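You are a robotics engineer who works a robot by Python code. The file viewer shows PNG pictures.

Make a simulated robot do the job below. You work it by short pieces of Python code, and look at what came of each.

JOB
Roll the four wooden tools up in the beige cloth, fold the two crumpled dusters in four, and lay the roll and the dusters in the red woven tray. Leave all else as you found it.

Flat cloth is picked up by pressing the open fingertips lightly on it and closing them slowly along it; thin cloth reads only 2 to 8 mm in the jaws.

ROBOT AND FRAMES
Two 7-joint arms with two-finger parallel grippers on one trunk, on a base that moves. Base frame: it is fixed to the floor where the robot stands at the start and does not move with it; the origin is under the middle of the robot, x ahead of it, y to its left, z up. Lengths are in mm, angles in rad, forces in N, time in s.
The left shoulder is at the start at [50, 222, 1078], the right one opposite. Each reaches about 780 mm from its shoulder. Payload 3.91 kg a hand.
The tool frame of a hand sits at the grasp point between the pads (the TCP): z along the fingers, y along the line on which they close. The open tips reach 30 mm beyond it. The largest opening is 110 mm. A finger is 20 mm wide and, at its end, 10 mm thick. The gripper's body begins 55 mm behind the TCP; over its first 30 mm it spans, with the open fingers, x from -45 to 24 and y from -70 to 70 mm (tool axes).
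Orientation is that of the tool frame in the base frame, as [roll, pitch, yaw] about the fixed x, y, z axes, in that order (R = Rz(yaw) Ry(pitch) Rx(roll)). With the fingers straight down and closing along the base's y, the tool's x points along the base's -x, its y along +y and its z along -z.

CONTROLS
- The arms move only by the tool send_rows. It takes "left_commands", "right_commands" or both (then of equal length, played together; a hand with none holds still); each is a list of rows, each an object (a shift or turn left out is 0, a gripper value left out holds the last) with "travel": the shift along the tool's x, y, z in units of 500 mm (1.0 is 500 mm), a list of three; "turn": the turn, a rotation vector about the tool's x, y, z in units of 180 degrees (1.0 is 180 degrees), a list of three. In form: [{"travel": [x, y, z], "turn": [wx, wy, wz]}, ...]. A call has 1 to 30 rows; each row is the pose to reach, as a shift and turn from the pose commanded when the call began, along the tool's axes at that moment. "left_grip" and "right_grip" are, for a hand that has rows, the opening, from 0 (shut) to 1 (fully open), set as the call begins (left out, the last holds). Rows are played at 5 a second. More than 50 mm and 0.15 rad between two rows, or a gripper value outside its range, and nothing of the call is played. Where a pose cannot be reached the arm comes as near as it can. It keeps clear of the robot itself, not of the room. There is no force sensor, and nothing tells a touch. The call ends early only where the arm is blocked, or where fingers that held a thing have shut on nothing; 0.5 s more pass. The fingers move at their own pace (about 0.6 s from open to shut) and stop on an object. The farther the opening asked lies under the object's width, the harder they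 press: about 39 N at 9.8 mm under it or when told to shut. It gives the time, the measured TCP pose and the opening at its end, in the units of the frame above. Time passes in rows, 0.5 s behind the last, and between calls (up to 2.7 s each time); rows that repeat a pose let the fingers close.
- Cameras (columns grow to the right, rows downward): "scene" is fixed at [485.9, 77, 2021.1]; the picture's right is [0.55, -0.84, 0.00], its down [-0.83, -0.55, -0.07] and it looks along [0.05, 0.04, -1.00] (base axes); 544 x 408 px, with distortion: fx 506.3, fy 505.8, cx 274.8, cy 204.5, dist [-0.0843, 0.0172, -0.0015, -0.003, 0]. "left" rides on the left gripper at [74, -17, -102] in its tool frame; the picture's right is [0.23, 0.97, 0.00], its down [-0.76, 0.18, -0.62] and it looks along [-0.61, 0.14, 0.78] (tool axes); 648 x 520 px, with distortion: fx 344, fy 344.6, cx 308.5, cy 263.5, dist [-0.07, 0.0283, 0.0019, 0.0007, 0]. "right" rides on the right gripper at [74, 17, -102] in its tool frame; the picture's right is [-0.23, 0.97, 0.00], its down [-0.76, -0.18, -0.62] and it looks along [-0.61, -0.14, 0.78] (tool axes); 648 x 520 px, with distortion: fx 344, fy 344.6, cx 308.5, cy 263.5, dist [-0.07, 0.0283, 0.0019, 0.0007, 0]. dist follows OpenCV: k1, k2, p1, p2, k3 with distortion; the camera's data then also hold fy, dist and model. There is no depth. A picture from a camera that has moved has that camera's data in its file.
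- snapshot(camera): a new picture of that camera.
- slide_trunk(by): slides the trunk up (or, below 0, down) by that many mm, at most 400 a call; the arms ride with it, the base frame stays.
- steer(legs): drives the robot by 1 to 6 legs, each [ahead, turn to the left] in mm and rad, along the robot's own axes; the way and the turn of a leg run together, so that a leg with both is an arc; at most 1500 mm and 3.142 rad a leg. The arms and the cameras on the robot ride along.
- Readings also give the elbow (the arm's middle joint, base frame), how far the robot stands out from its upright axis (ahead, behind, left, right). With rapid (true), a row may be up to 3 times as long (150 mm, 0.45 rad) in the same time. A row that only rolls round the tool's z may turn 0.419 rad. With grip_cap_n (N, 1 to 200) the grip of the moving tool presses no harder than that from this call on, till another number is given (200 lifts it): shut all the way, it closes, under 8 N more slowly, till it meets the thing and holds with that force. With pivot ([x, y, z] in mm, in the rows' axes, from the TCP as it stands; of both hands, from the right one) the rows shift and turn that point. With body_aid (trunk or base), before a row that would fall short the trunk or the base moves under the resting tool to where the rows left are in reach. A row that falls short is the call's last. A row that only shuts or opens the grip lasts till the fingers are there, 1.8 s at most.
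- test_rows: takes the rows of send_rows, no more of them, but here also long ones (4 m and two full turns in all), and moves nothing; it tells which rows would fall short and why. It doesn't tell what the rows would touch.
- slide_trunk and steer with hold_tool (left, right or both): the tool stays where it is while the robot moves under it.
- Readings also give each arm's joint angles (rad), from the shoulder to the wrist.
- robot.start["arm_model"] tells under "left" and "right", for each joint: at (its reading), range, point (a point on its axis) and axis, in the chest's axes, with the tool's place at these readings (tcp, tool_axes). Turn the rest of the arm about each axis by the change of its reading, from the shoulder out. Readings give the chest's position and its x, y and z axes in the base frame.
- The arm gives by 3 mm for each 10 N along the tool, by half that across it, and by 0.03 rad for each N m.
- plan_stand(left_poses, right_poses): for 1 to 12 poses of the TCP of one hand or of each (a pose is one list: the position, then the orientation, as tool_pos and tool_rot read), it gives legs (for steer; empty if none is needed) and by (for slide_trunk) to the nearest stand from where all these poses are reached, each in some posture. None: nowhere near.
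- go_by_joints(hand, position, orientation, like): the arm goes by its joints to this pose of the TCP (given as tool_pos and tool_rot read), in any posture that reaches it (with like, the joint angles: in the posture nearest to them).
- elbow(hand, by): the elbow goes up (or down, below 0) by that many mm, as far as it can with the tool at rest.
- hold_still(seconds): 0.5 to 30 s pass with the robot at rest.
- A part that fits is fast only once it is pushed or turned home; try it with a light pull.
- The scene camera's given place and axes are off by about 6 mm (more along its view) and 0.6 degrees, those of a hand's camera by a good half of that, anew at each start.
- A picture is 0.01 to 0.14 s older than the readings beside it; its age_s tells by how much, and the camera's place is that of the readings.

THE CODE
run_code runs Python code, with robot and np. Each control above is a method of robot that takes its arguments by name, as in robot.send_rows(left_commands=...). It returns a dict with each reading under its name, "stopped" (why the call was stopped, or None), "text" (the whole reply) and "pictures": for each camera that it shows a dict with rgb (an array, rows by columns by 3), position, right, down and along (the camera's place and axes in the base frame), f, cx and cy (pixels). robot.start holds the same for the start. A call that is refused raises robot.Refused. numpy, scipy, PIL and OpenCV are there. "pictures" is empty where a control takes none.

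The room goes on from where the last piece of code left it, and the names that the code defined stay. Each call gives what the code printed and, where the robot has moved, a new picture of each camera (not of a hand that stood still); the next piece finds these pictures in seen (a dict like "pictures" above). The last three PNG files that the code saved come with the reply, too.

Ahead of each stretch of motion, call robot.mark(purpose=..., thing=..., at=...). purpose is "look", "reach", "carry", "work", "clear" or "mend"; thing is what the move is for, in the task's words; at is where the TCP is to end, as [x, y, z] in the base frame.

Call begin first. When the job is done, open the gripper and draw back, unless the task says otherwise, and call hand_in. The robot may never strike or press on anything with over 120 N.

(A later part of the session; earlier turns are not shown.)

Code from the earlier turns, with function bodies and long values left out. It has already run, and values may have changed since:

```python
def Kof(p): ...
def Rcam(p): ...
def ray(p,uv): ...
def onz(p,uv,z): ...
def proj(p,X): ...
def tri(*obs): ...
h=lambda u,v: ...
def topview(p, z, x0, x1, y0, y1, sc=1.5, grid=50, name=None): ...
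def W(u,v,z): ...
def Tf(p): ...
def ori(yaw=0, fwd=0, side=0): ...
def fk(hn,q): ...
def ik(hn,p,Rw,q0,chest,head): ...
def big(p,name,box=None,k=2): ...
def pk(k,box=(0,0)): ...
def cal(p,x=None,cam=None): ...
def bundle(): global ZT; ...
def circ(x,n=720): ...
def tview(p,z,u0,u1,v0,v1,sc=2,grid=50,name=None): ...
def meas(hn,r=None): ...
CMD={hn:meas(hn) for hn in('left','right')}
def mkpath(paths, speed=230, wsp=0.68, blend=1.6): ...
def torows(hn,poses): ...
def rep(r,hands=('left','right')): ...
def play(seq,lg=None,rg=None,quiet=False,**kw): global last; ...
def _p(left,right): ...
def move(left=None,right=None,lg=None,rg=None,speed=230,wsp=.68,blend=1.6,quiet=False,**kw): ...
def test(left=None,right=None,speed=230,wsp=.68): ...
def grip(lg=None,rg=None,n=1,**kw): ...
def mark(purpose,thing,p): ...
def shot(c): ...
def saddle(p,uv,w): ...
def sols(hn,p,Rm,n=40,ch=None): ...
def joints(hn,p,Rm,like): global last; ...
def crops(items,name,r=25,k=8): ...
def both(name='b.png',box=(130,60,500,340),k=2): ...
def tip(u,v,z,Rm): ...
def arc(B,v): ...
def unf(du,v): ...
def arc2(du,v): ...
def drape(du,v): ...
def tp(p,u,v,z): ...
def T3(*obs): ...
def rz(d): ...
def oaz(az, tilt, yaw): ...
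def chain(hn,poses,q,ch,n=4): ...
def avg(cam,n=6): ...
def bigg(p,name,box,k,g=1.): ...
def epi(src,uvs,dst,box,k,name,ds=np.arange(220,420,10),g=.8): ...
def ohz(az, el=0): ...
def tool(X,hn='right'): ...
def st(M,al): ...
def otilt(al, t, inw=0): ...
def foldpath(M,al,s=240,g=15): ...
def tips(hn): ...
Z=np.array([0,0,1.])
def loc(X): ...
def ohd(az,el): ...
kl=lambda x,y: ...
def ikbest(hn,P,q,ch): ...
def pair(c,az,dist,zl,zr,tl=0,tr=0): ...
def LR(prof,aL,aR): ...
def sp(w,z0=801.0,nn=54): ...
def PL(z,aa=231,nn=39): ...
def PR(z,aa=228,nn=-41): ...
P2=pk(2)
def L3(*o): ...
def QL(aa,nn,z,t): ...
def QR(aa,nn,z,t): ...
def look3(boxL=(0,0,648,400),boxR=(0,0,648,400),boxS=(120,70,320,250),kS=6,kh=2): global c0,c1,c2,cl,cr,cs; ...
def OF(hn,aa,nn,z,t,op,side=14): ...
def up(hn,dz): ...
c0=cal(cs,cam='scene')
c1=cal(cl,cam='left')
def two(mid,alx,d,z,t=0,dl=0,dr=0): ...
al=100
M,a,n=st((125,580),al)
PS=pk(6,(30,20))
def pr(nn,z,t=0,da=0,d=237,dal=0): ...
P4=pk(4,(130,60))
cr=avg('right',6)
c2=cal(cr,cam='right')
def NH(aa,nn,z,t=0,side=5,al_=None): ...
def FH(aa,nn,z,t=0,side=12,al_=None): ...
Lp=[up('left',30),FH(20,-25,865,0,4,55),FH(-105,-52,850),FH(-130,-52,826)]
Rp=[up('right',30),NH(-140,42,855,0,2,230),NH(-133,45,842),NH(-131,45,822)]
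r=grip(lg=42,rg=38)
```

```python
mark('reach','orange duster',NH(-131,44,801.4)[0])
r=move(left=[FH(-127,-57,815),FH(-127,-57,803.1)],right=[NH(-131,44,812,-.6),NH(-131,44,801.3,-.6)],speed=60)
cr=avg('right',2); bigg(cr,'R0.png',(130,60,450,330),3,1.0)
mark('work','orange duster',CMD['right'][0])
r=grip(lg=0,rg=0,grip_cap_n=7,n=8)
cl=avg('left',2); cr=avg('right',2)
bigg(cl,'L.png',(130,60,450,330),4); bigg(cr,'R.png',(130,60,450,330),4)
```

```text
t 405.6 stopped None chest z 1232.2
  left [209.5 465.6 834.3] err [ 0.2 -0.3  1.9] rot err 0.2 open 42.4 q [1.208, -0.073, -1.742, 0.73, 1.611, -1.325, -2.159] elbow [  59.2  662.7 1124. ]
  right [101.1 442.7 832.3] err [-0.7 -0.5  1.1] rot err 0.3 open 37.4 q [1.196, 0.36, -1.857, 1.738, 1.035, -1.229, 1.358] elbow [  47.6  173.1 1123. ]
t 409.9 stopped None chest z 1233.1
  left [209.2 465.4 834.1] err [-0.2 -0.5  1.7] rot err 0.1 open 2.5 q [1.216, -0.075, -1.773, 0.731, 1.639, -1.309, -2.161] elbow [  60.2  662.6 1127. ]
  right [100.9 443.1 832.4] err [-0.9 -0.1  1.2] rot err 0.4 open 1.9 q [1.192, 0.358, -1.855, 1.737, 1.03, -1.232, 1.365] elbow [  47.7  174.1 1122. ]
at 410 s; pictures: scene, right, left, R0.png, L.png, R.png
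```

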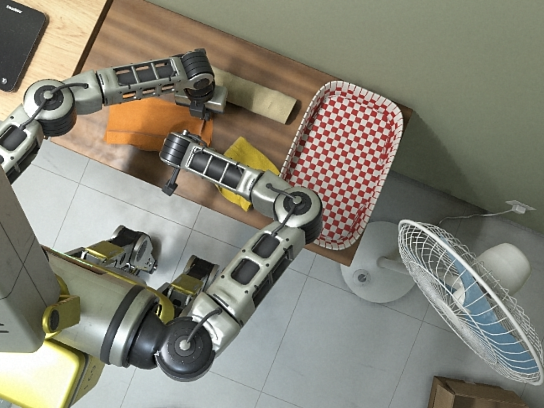

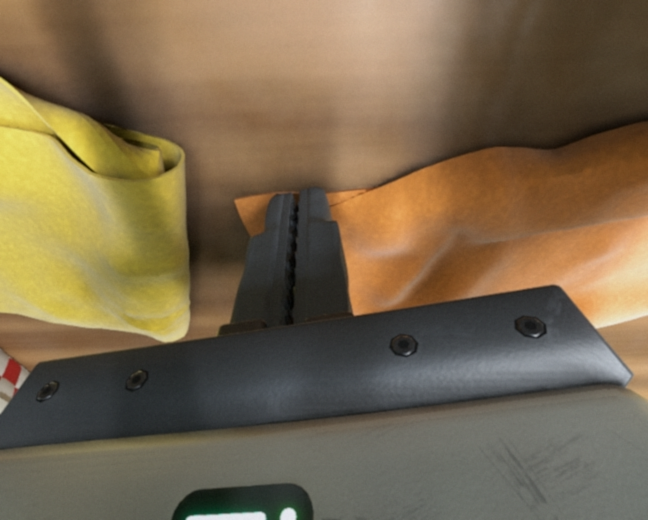

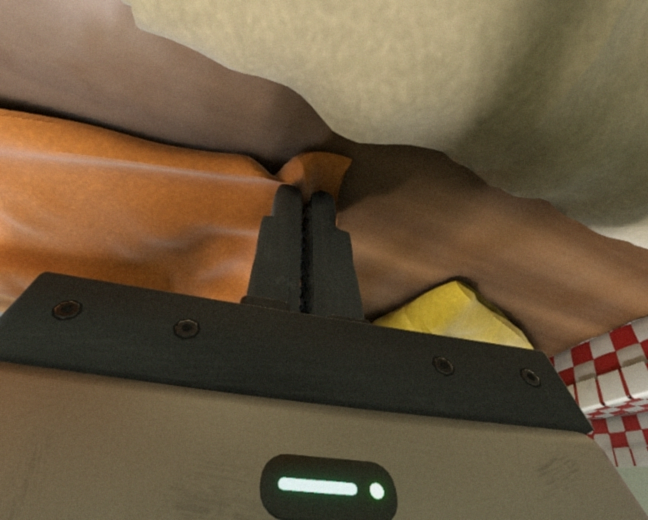

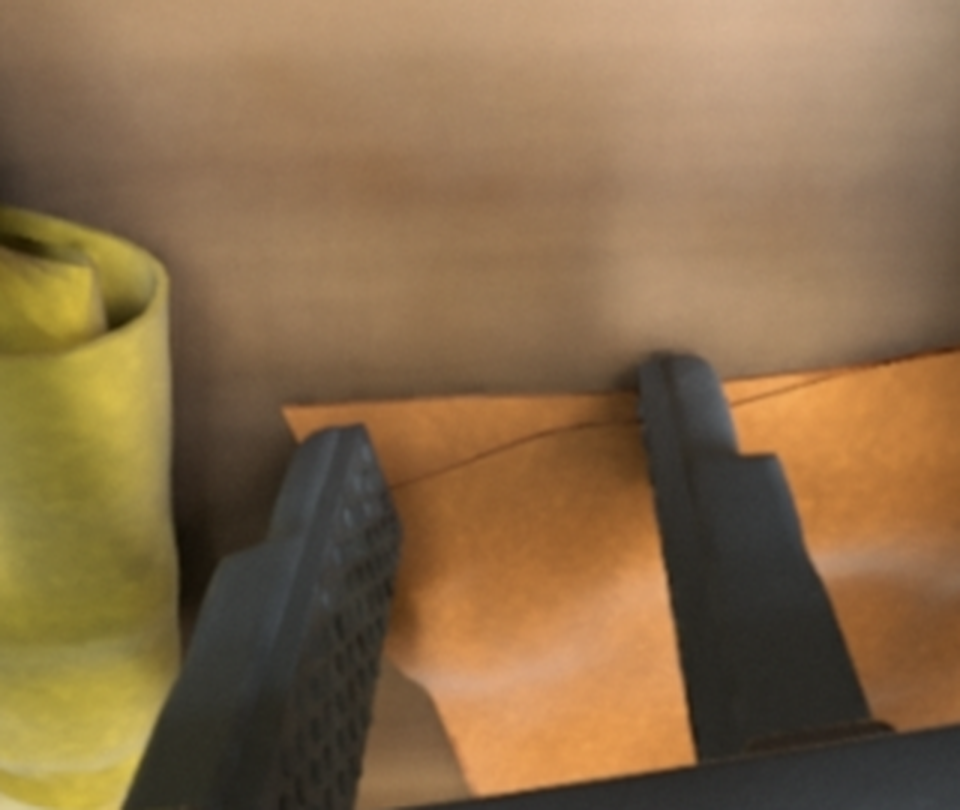

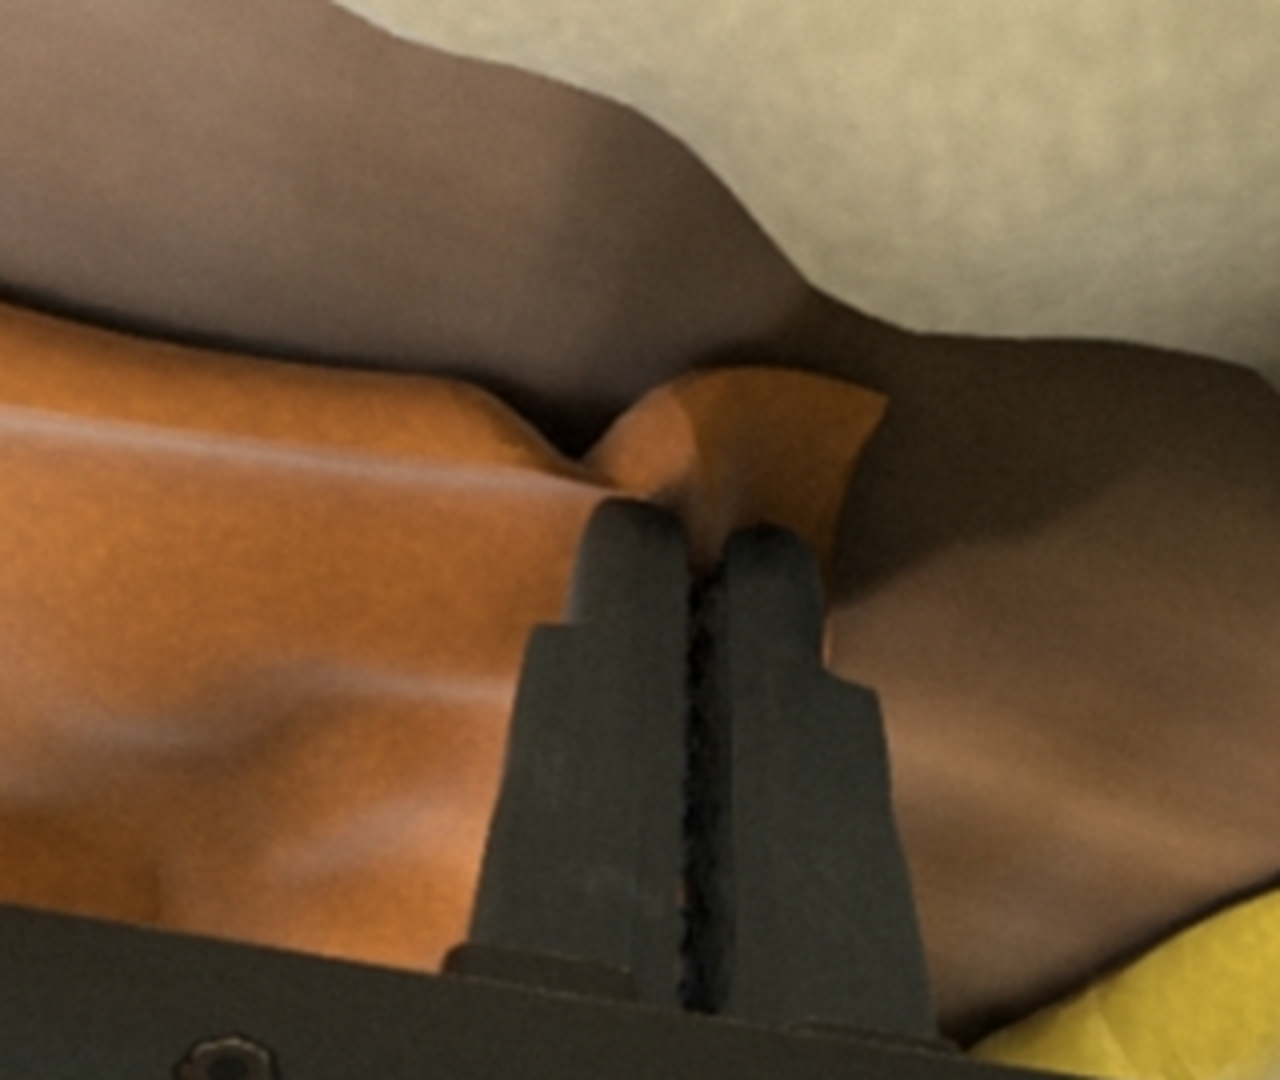

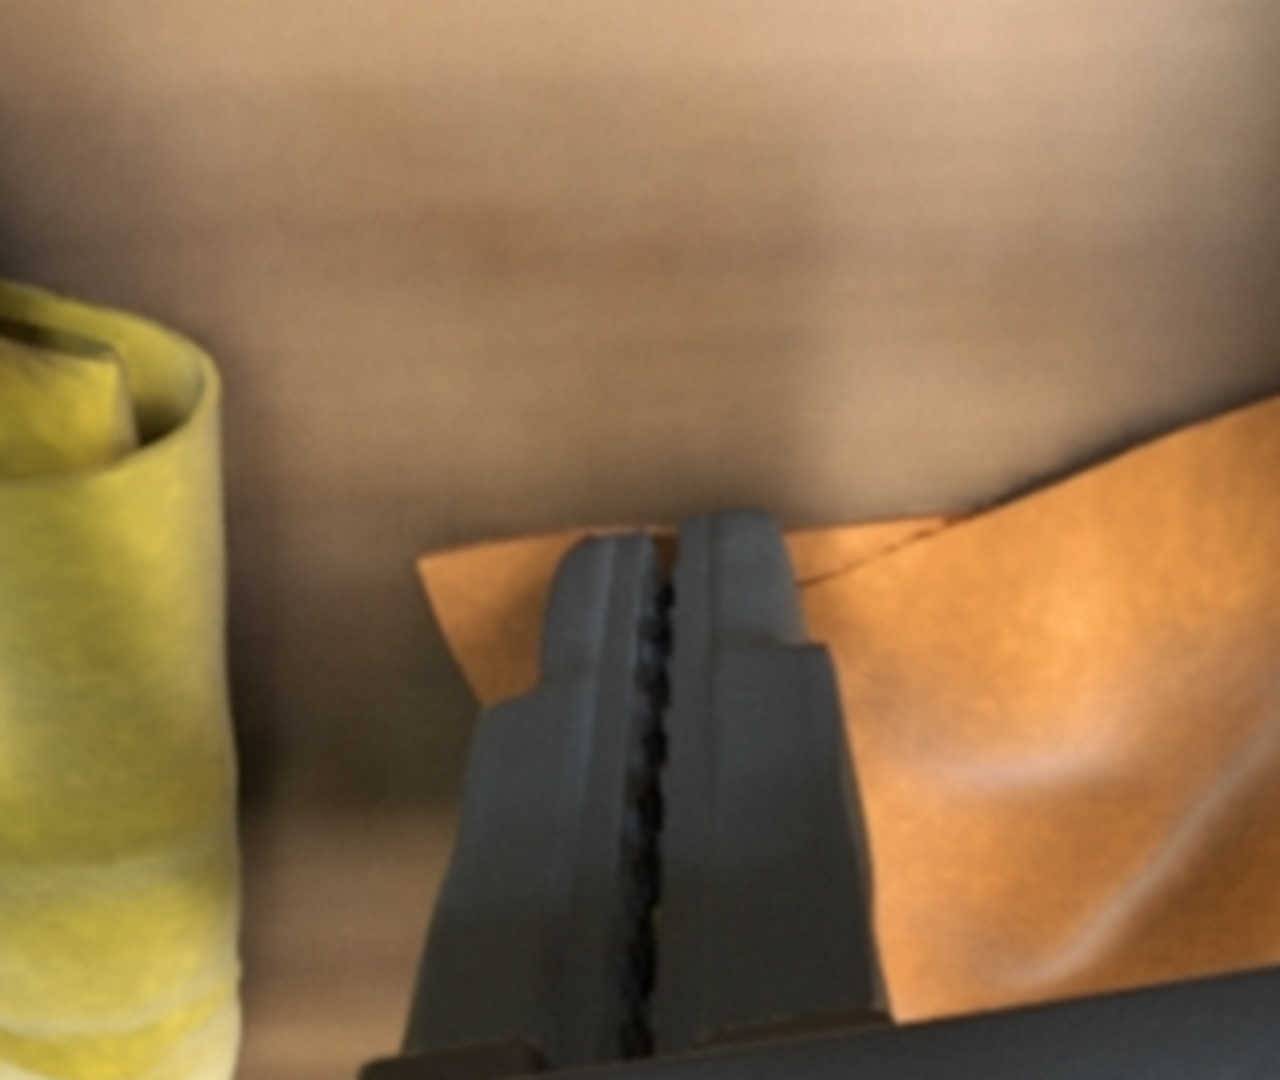

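```python
c2=cal(cr,cam='right')
for q in [(418,558),(480,700),(600,527),(940,518)]: print(loc(Tf(onz(c2,P4(*q),802))))
r=grip(lg=0,grip_cap_n=22,n=1)
mark('mend','orange duster',NH(-126,41,808)[0])
r=play({'right':[NH(-129,44,808,-1),NH(-123,43,812,-1)]},quiet=True)
r=play({'right':[NH(-124,42,812,-1),NH(-125,41,811,-1),NH(-125,41,810,-1)]},rg=40)
cr=avg('right',2); bigg(cr,'R.png',(130,60,450,330),4)
```

```text
[-156.8   57.3  802. ]
[-156.9   37.5  802. ]
[-137.    56.5  802. ]
[-102.6   49.5  802. ]
t 410.4 stopped None chest z 1233.0
  left [209.1 465.4 834.2] err [-0.3 -0.5  1.8] rot err 0.2 open 2.3 q [1.218, -0.075, -1.773, 0.735, 1.637, -1.309, -2.159] elbow [  60.2  662.6 1127. ]
t 412.1 stopped None chest z 1233.6
  right [102.5 449.6 840.5] err [-1.2 -0.2  0.6] rot err 0.3 open 39.8 q [1.216, 0.332, -1.855, 1.728, 1.061, -1.251, 1.372] elbow [  52.2  181.4 1128. ]
at 412 s; pictures: scene, right, R.png
```

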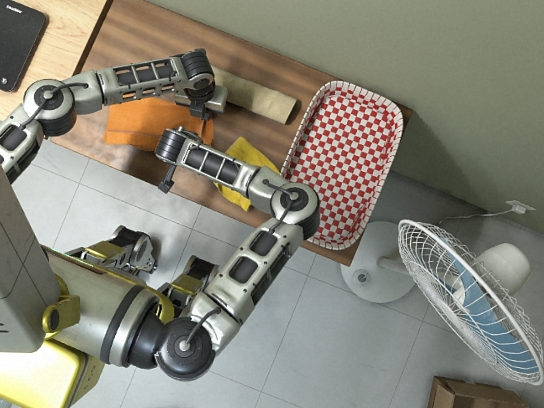

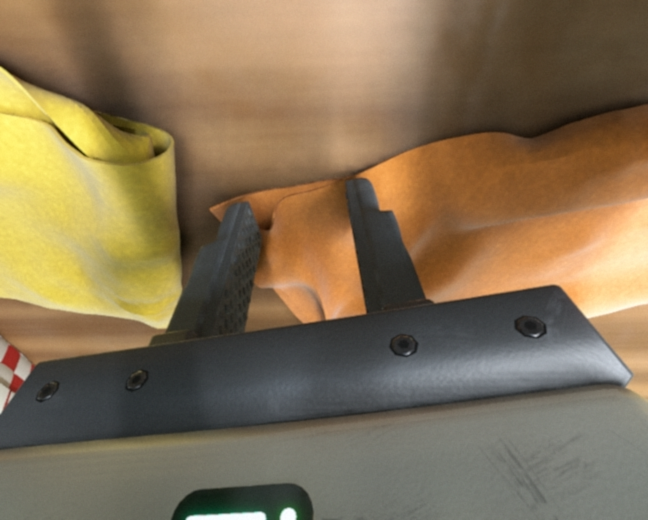

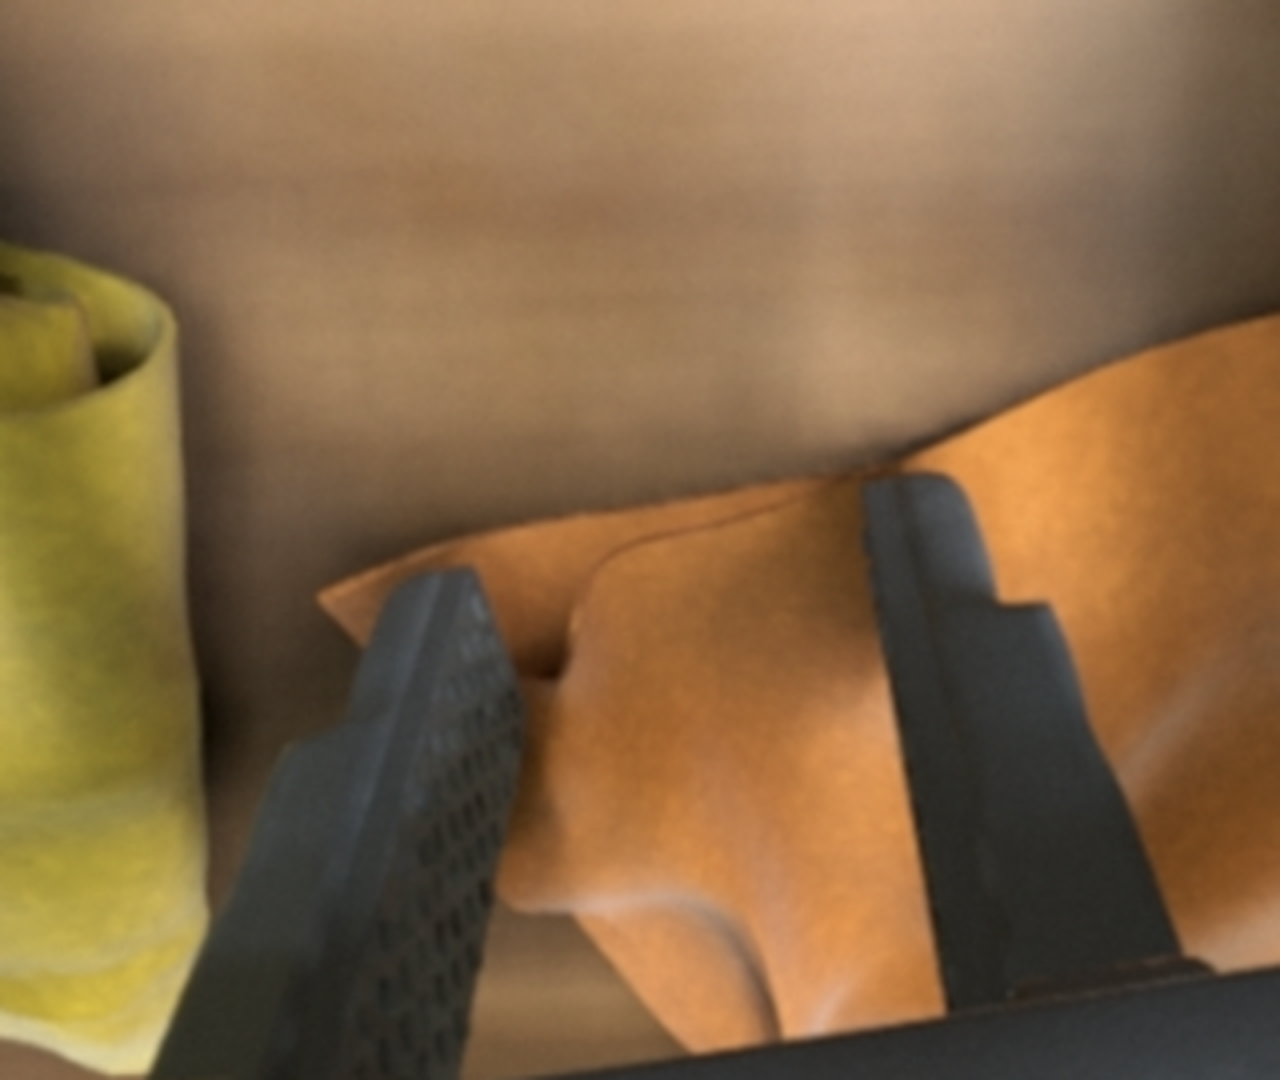

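```python
c2=cal(cr,cam='right')
for q,z in [((317,598),803),((560,518),802),((850,472),802),((520,680),806),((600,570),808)]: print(loc(Tf(onz(c2,P4(*q),z))))
mark('mend','orange duster',NH(-127,39,802)[0])
r=move(right=[NH(-127,39.5,811,2,10,183),NH(-127,39.5,802.2,2,10,183)],speed=40)
cr=avg('right',2); bigg(cr,'R.png',(130,60,450,330),4)
```

```text
[-167.3   48.3  803. ]
[-137.2   51.4  802. ]
[-105.2   50.   802. ]
[-147.2   33.8  806. ]
[-133.3   47.7  808. ]
t 413.3 stopped None chest z 1233.6
  right [102.3 446.4 833. ] err [-0.8 -0.3  1.3] rot err 0.1 open 39.8 q [1.171, 0.379, -1.855, 1.784, 0.909, -1.213, 1.548] elbow [  43.5  167.8 1118. ]
at 413 s; pictures: scene, right, R.png
```

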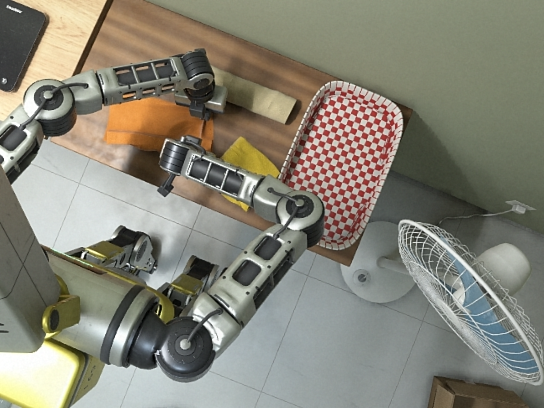

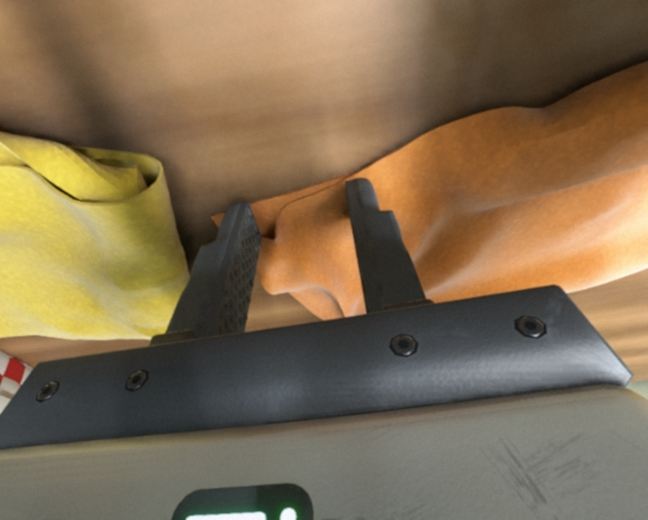

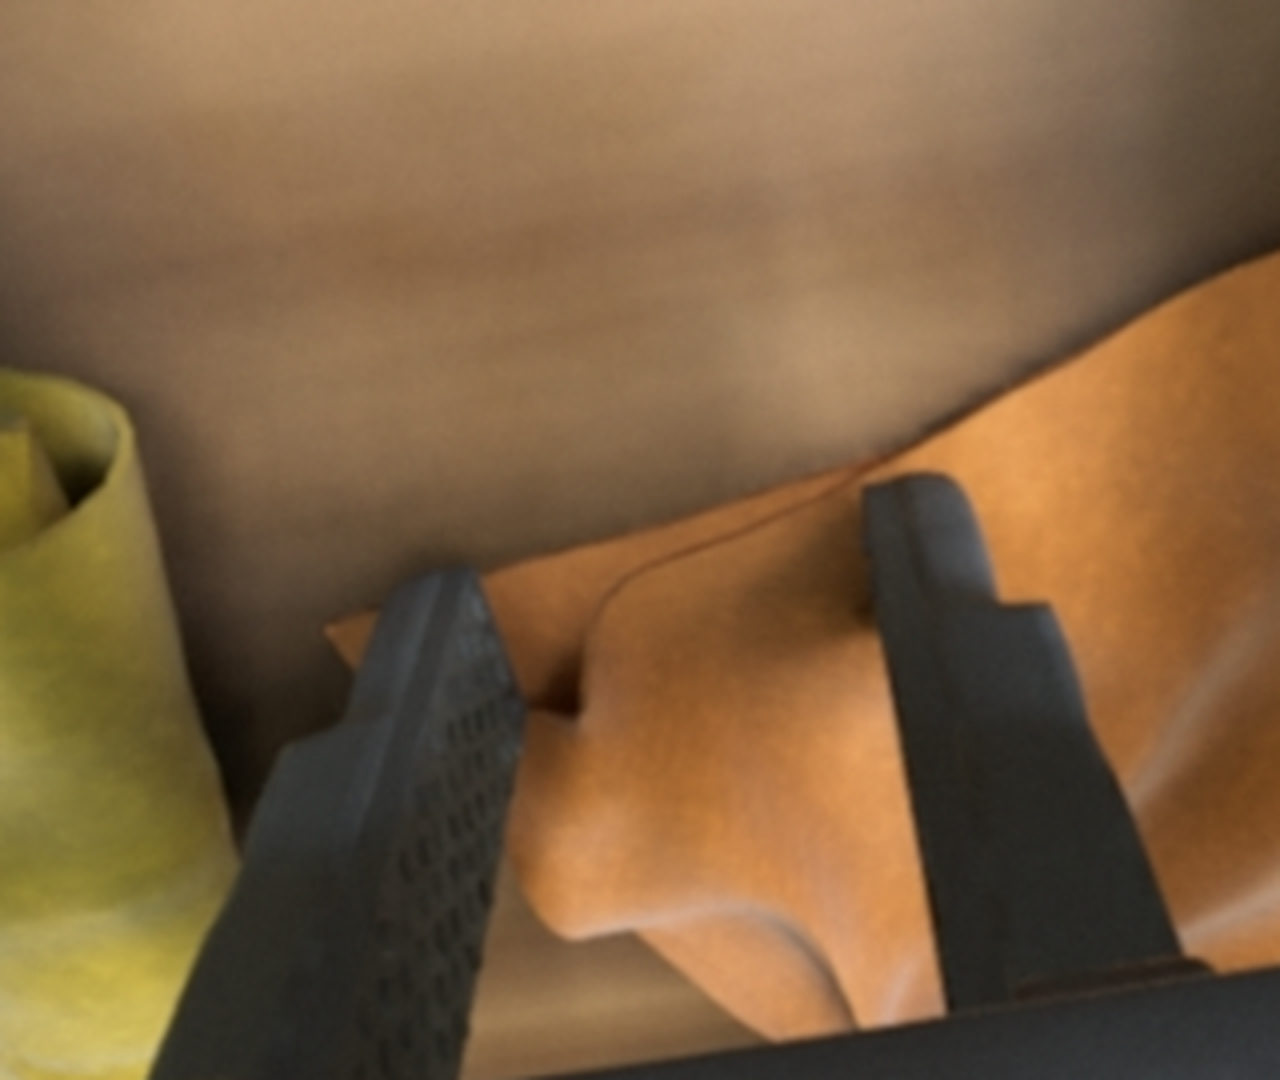

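```python
r=play({'right':[NH(-127,39,806.5,2,10,184),NH(-128,35.5,806,2,10,185),NH(-128,35.5,802.1,2,10,185)]})
cr=avg('right',2); bigg(cr,'R0.png',(130,60,450,330),3)
r=grip(rg=0,grip_cap_n=7,n=8)
cr=avg('right',2); bigg(cr,'R.png',(130,60,450,330),4)
```

```text
t 414.1 stopped None chest z 1233.5
  right [106.6 445.6 833.4] err [-0.6 -0.7  1.8] rot err 0.2 open 39.8 q [1.176, 0.38, -1.855, 1.775, 0.92, -1.201, 1.503] elbow [  44.5  167.6 1120. ]
t 418.1 stopped None chest z 1233.5
  right [106.9 446.4 834.5] err [-0.2  0.1  2.9] rot err 0.5 open 4.7 q [1.175, 0.386, -1.85, 1.78, 0.911, -1.196, 1.504] elbow [  43.1  165.8 1119. ]
at 418 s; pictures: scene, right, R0.png, R.png
```

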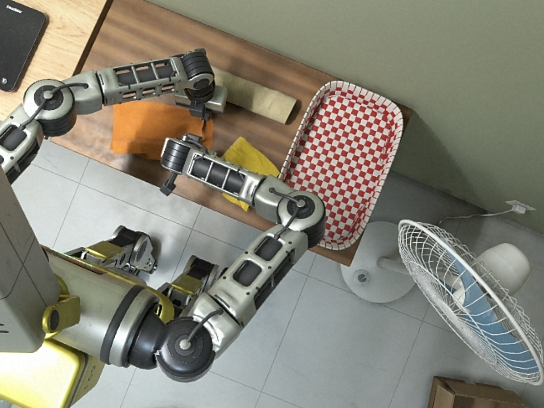

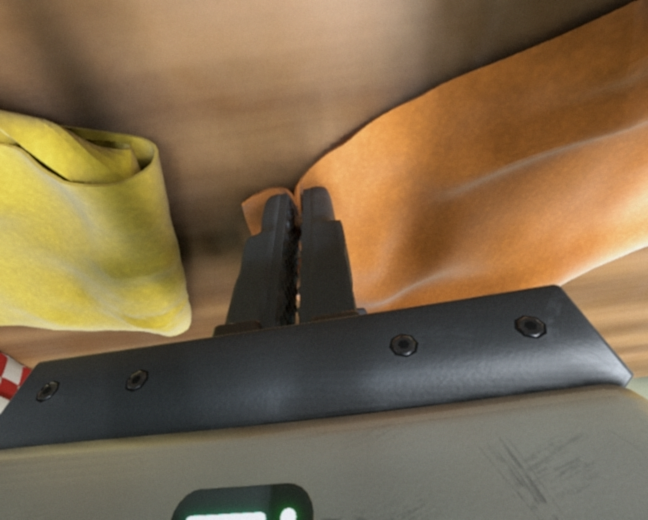

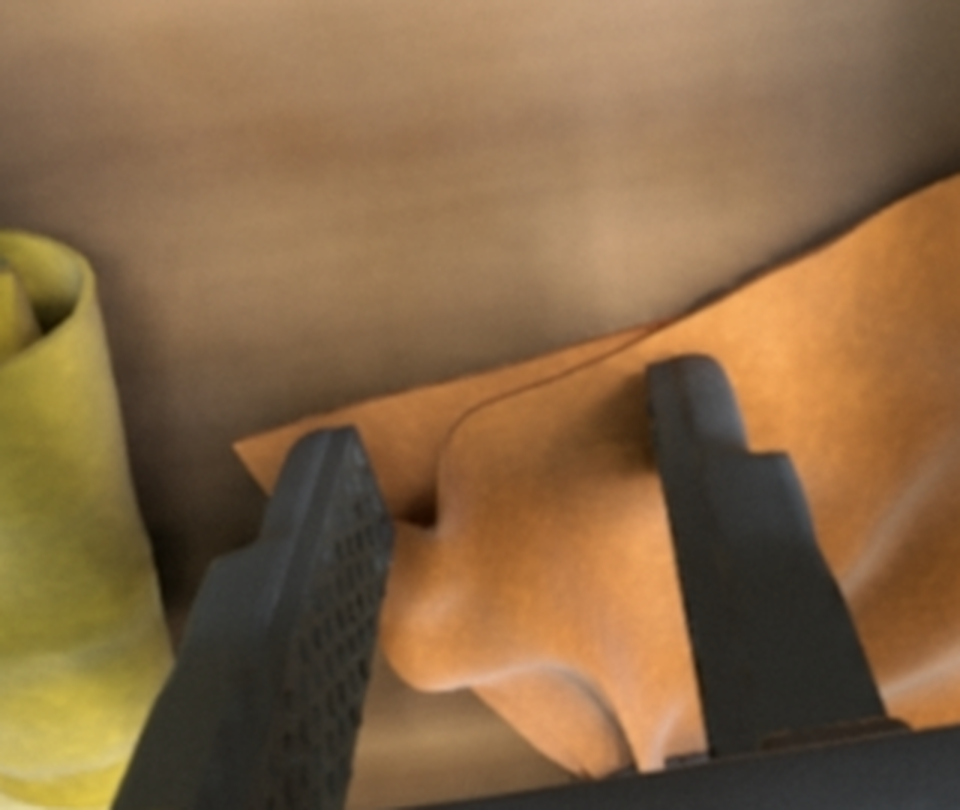

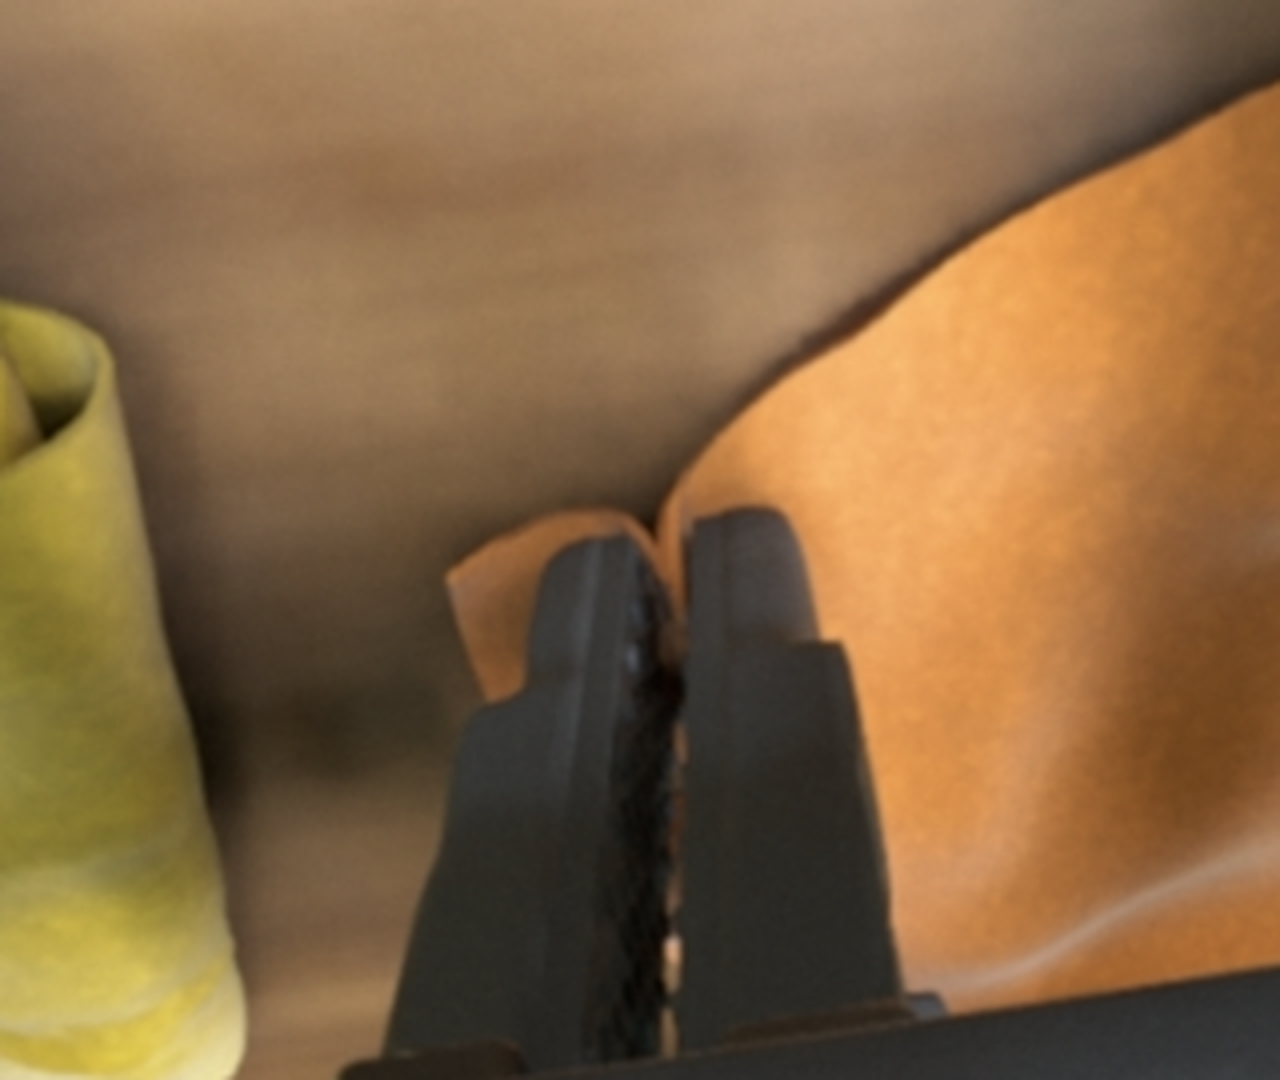

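```python
r=grip(rg=0,grip_cap_n=22,n=1,quiet=True)
Lp=[FH(-119,-56,826),FH(-62,-51,882)]; Rp=[NH(-120,36.5,825,2,10,186),NH(-63,41,881,0,10,190)]
mark('work','orange duster',Rp[-1][0])
r=move(left=Lp,right=Rp,speed=90)
look3(boxS=(70,40,270,220))
```

```text
t 420.6 stopped None chest z 1231.9
  left [192.  528.6 911.9] err [-0.2 -0.3  0.6] rot err 0.1 open 2.3 q [1.391, 0.264, -1.752, 1.267, 1.667, -1.382, -1.981] elbow [  71.4  763.2 1176. ]
  right [ 89.7 509.7 911. ] err [-0.8 -0.2  0.5] rot err 0.1 open 4.0 q [1.304, 0.201, -1.759, 1.827, 1.075, -1.401, 1.534] elbow [  68.8  220.  1150. ]
at 421 s; pictures: scene, right, left, L.png, R.png, S.png
```

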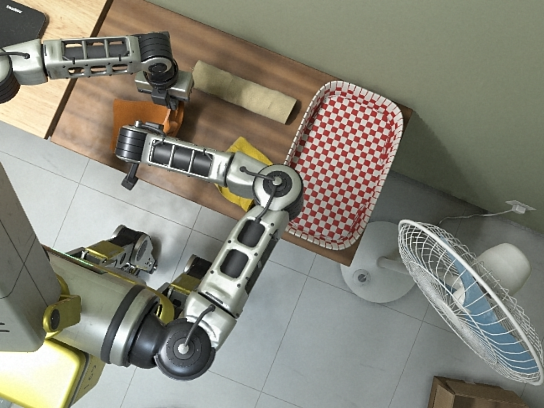

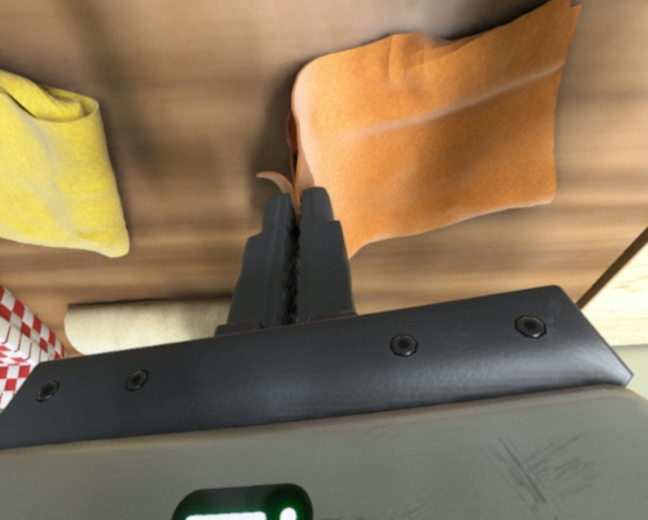

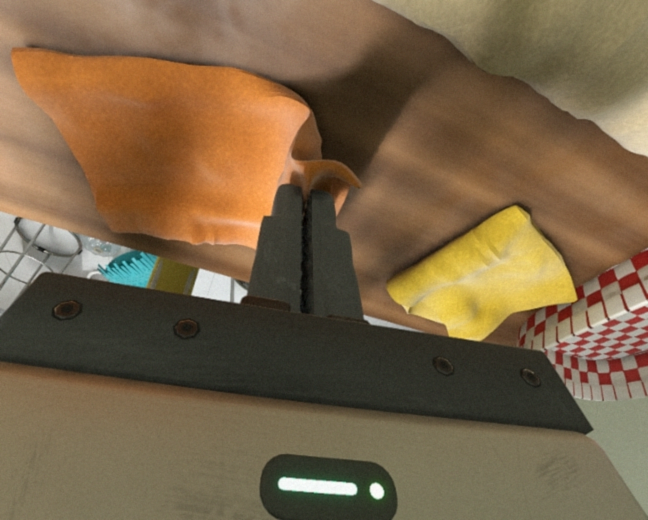

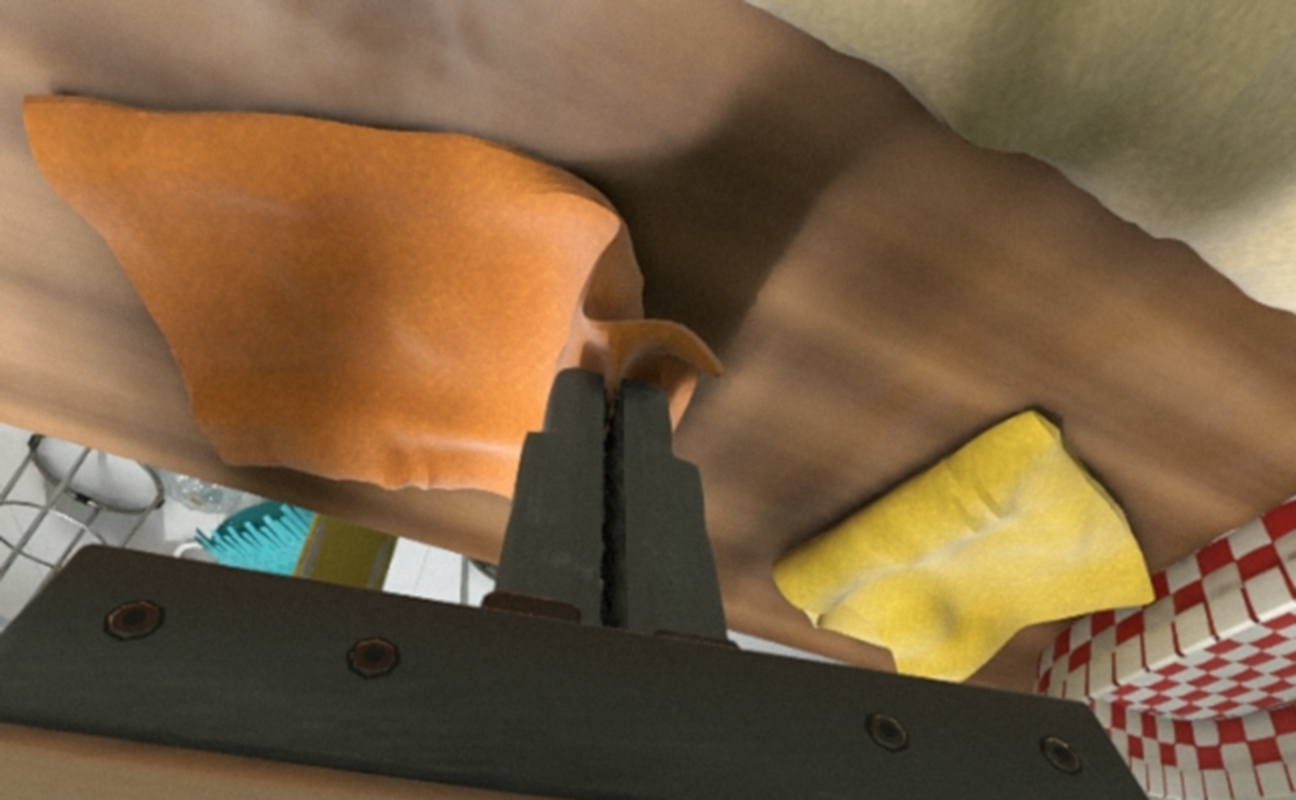

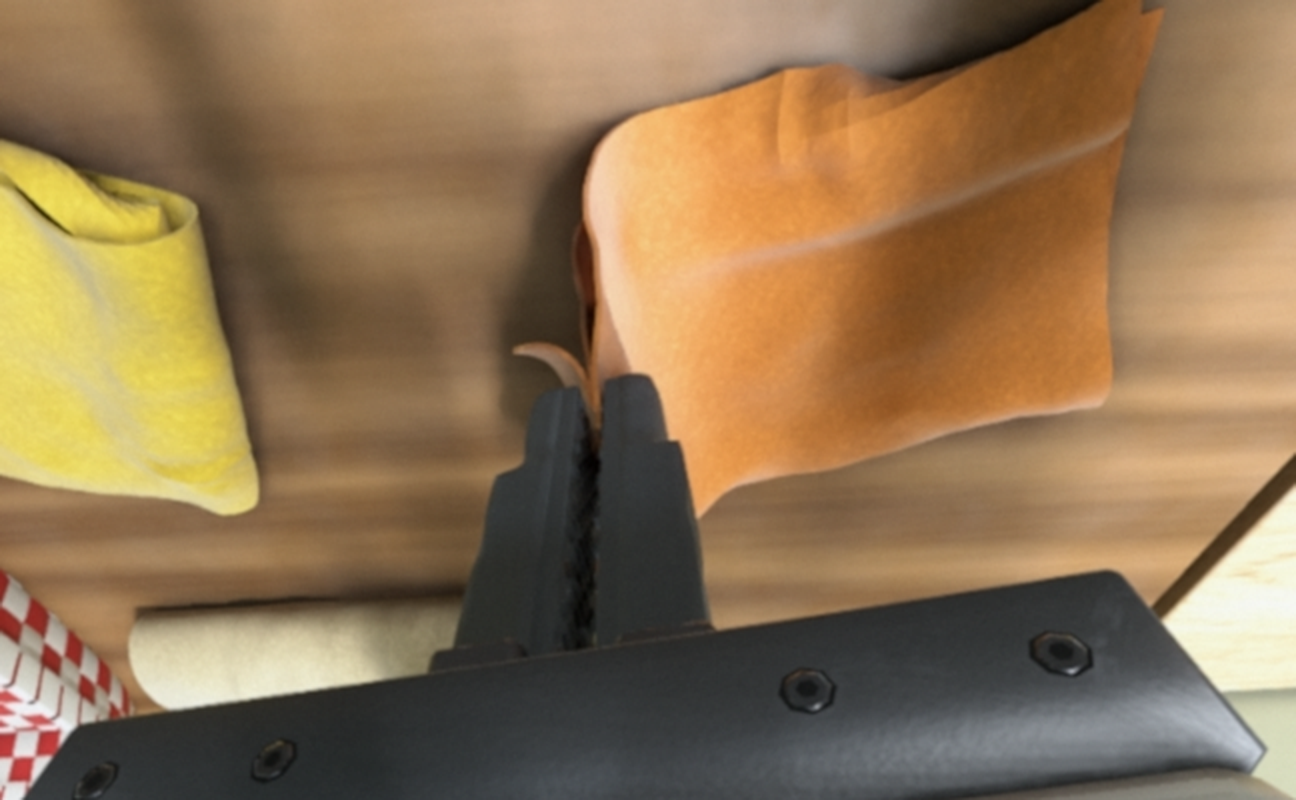

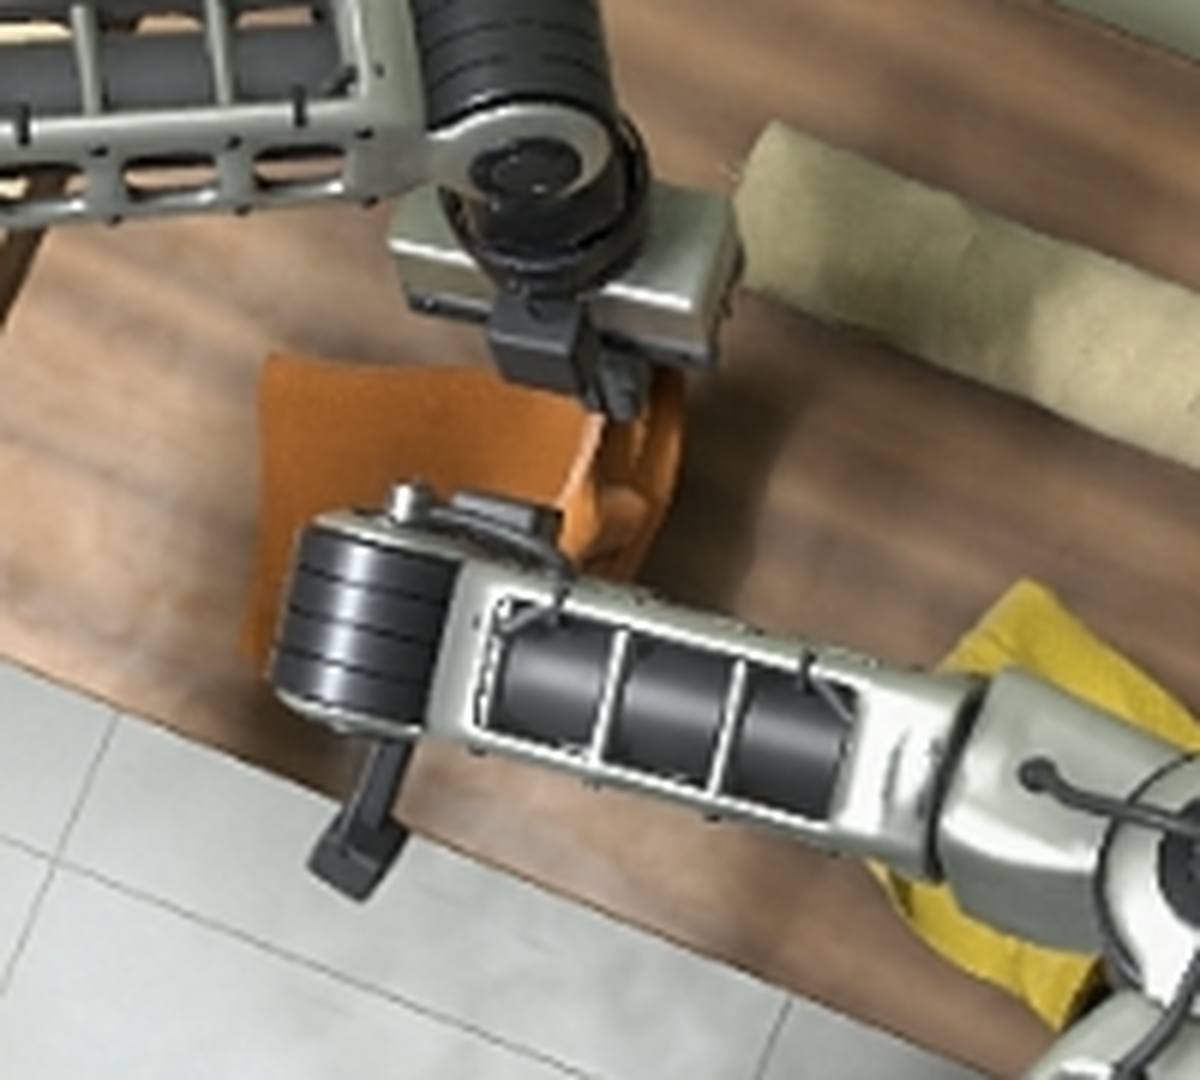

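```python
PS=pk(6,(70,40))
print('loop L',L3((c1,P2(25,96)),(c2,P2(1108,400)),(c0,PS(270,352))))
print('D',loc(Tf(onz(c2,P2(1163,9),802))),loc(Tf(onz(c0,PS(238,658),802))))
print('A',L3((c1,P2(228,462)),(c2,P2(1138,-5))))
for q in [(1000,52),(900,80),(780,70),(640,113)]: print('free',loc(Tf(onz(c2,P2(*q),805))))
for q in [(150,110),(300,116),(460,134),(580,180)]: print('fold',loc(Tf(onz(c1,P2(*q),807))))
print('hem corner R',L3((c2,P2(513,350)),(c2,P2(513,350))) if 0 else '')
```

```text
loop L (array([102.8, -53.5, 804.2]), [1.5, 3.4, 2.9])
D [ 84.9  70.4 802. ] [ 83.8  73.7 802. ]
A (array([ 74.2,  76.4, 806.7]), [0.7, 0.7])
free [ 46.   70.9 805. ]
free [ 22.   69.8 805. ]
free [ -7.6  78.6 805. ]
free [-43.2  76.8 805. ]
fold [ 67.5 -60.5 807. ]
fold [ 27.9 -67.8 807. ]
fold [-13.9 -72.6 807. ]
fold [-47.  -68.1 807. ]
hem corner R
at 421 s; pictures: none, as the robot has not moved
```

```python
Rp=[NH(x,y,z,t,10,190+dy) for x,y,z,t,dy in [(-30,45,884,-2,2),(2,49,866,-5,4),(22,52,840,-8,6),(31,53,816,-10,7.5)]]
Lp=[FH(x,y,z,t,12,10+dy) for x,y,z,t,dy in [(-23,-47,885,-2,2),(12,-42,867,-5,4),(35,-39,841,-8,6),(45,-38,816,-10,7.5)]]
r=test(left=Lp,right=Rp); print(r['text'][:300]); assert 'every row is in reach' in r['text']
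mark('work','orange duster',Rp[-1][0])
r=move(left=Lp,right=Rp,speed=100)
look3(boxS=(70,40,270,220))
```

```text
5 rows: every row is in reach
every row is in reach
t 422.9 stopped None chest z 1231.9
  left [158.9 637.8 845.3] err [-0.1  0.1  0.4] rot err 0.1 open 2.3 q [1.234, 0.684, -1.765, 1.524, 1.599, -1.084, -2.059] elbow [  12.9  877.3 1148. ]
  right [ 59.8 603.8 845.3] err [-1.1 -0.9  0.2] rot err 0.2 open 4.0 q [1.176, -0.244, -1.902, 1.377, 1.023, -1.435, 1.457] elbow [  44.1  351.  1117. ]
at 423 s; pictures: scene, right, left, L.png, R.png, S.png
```

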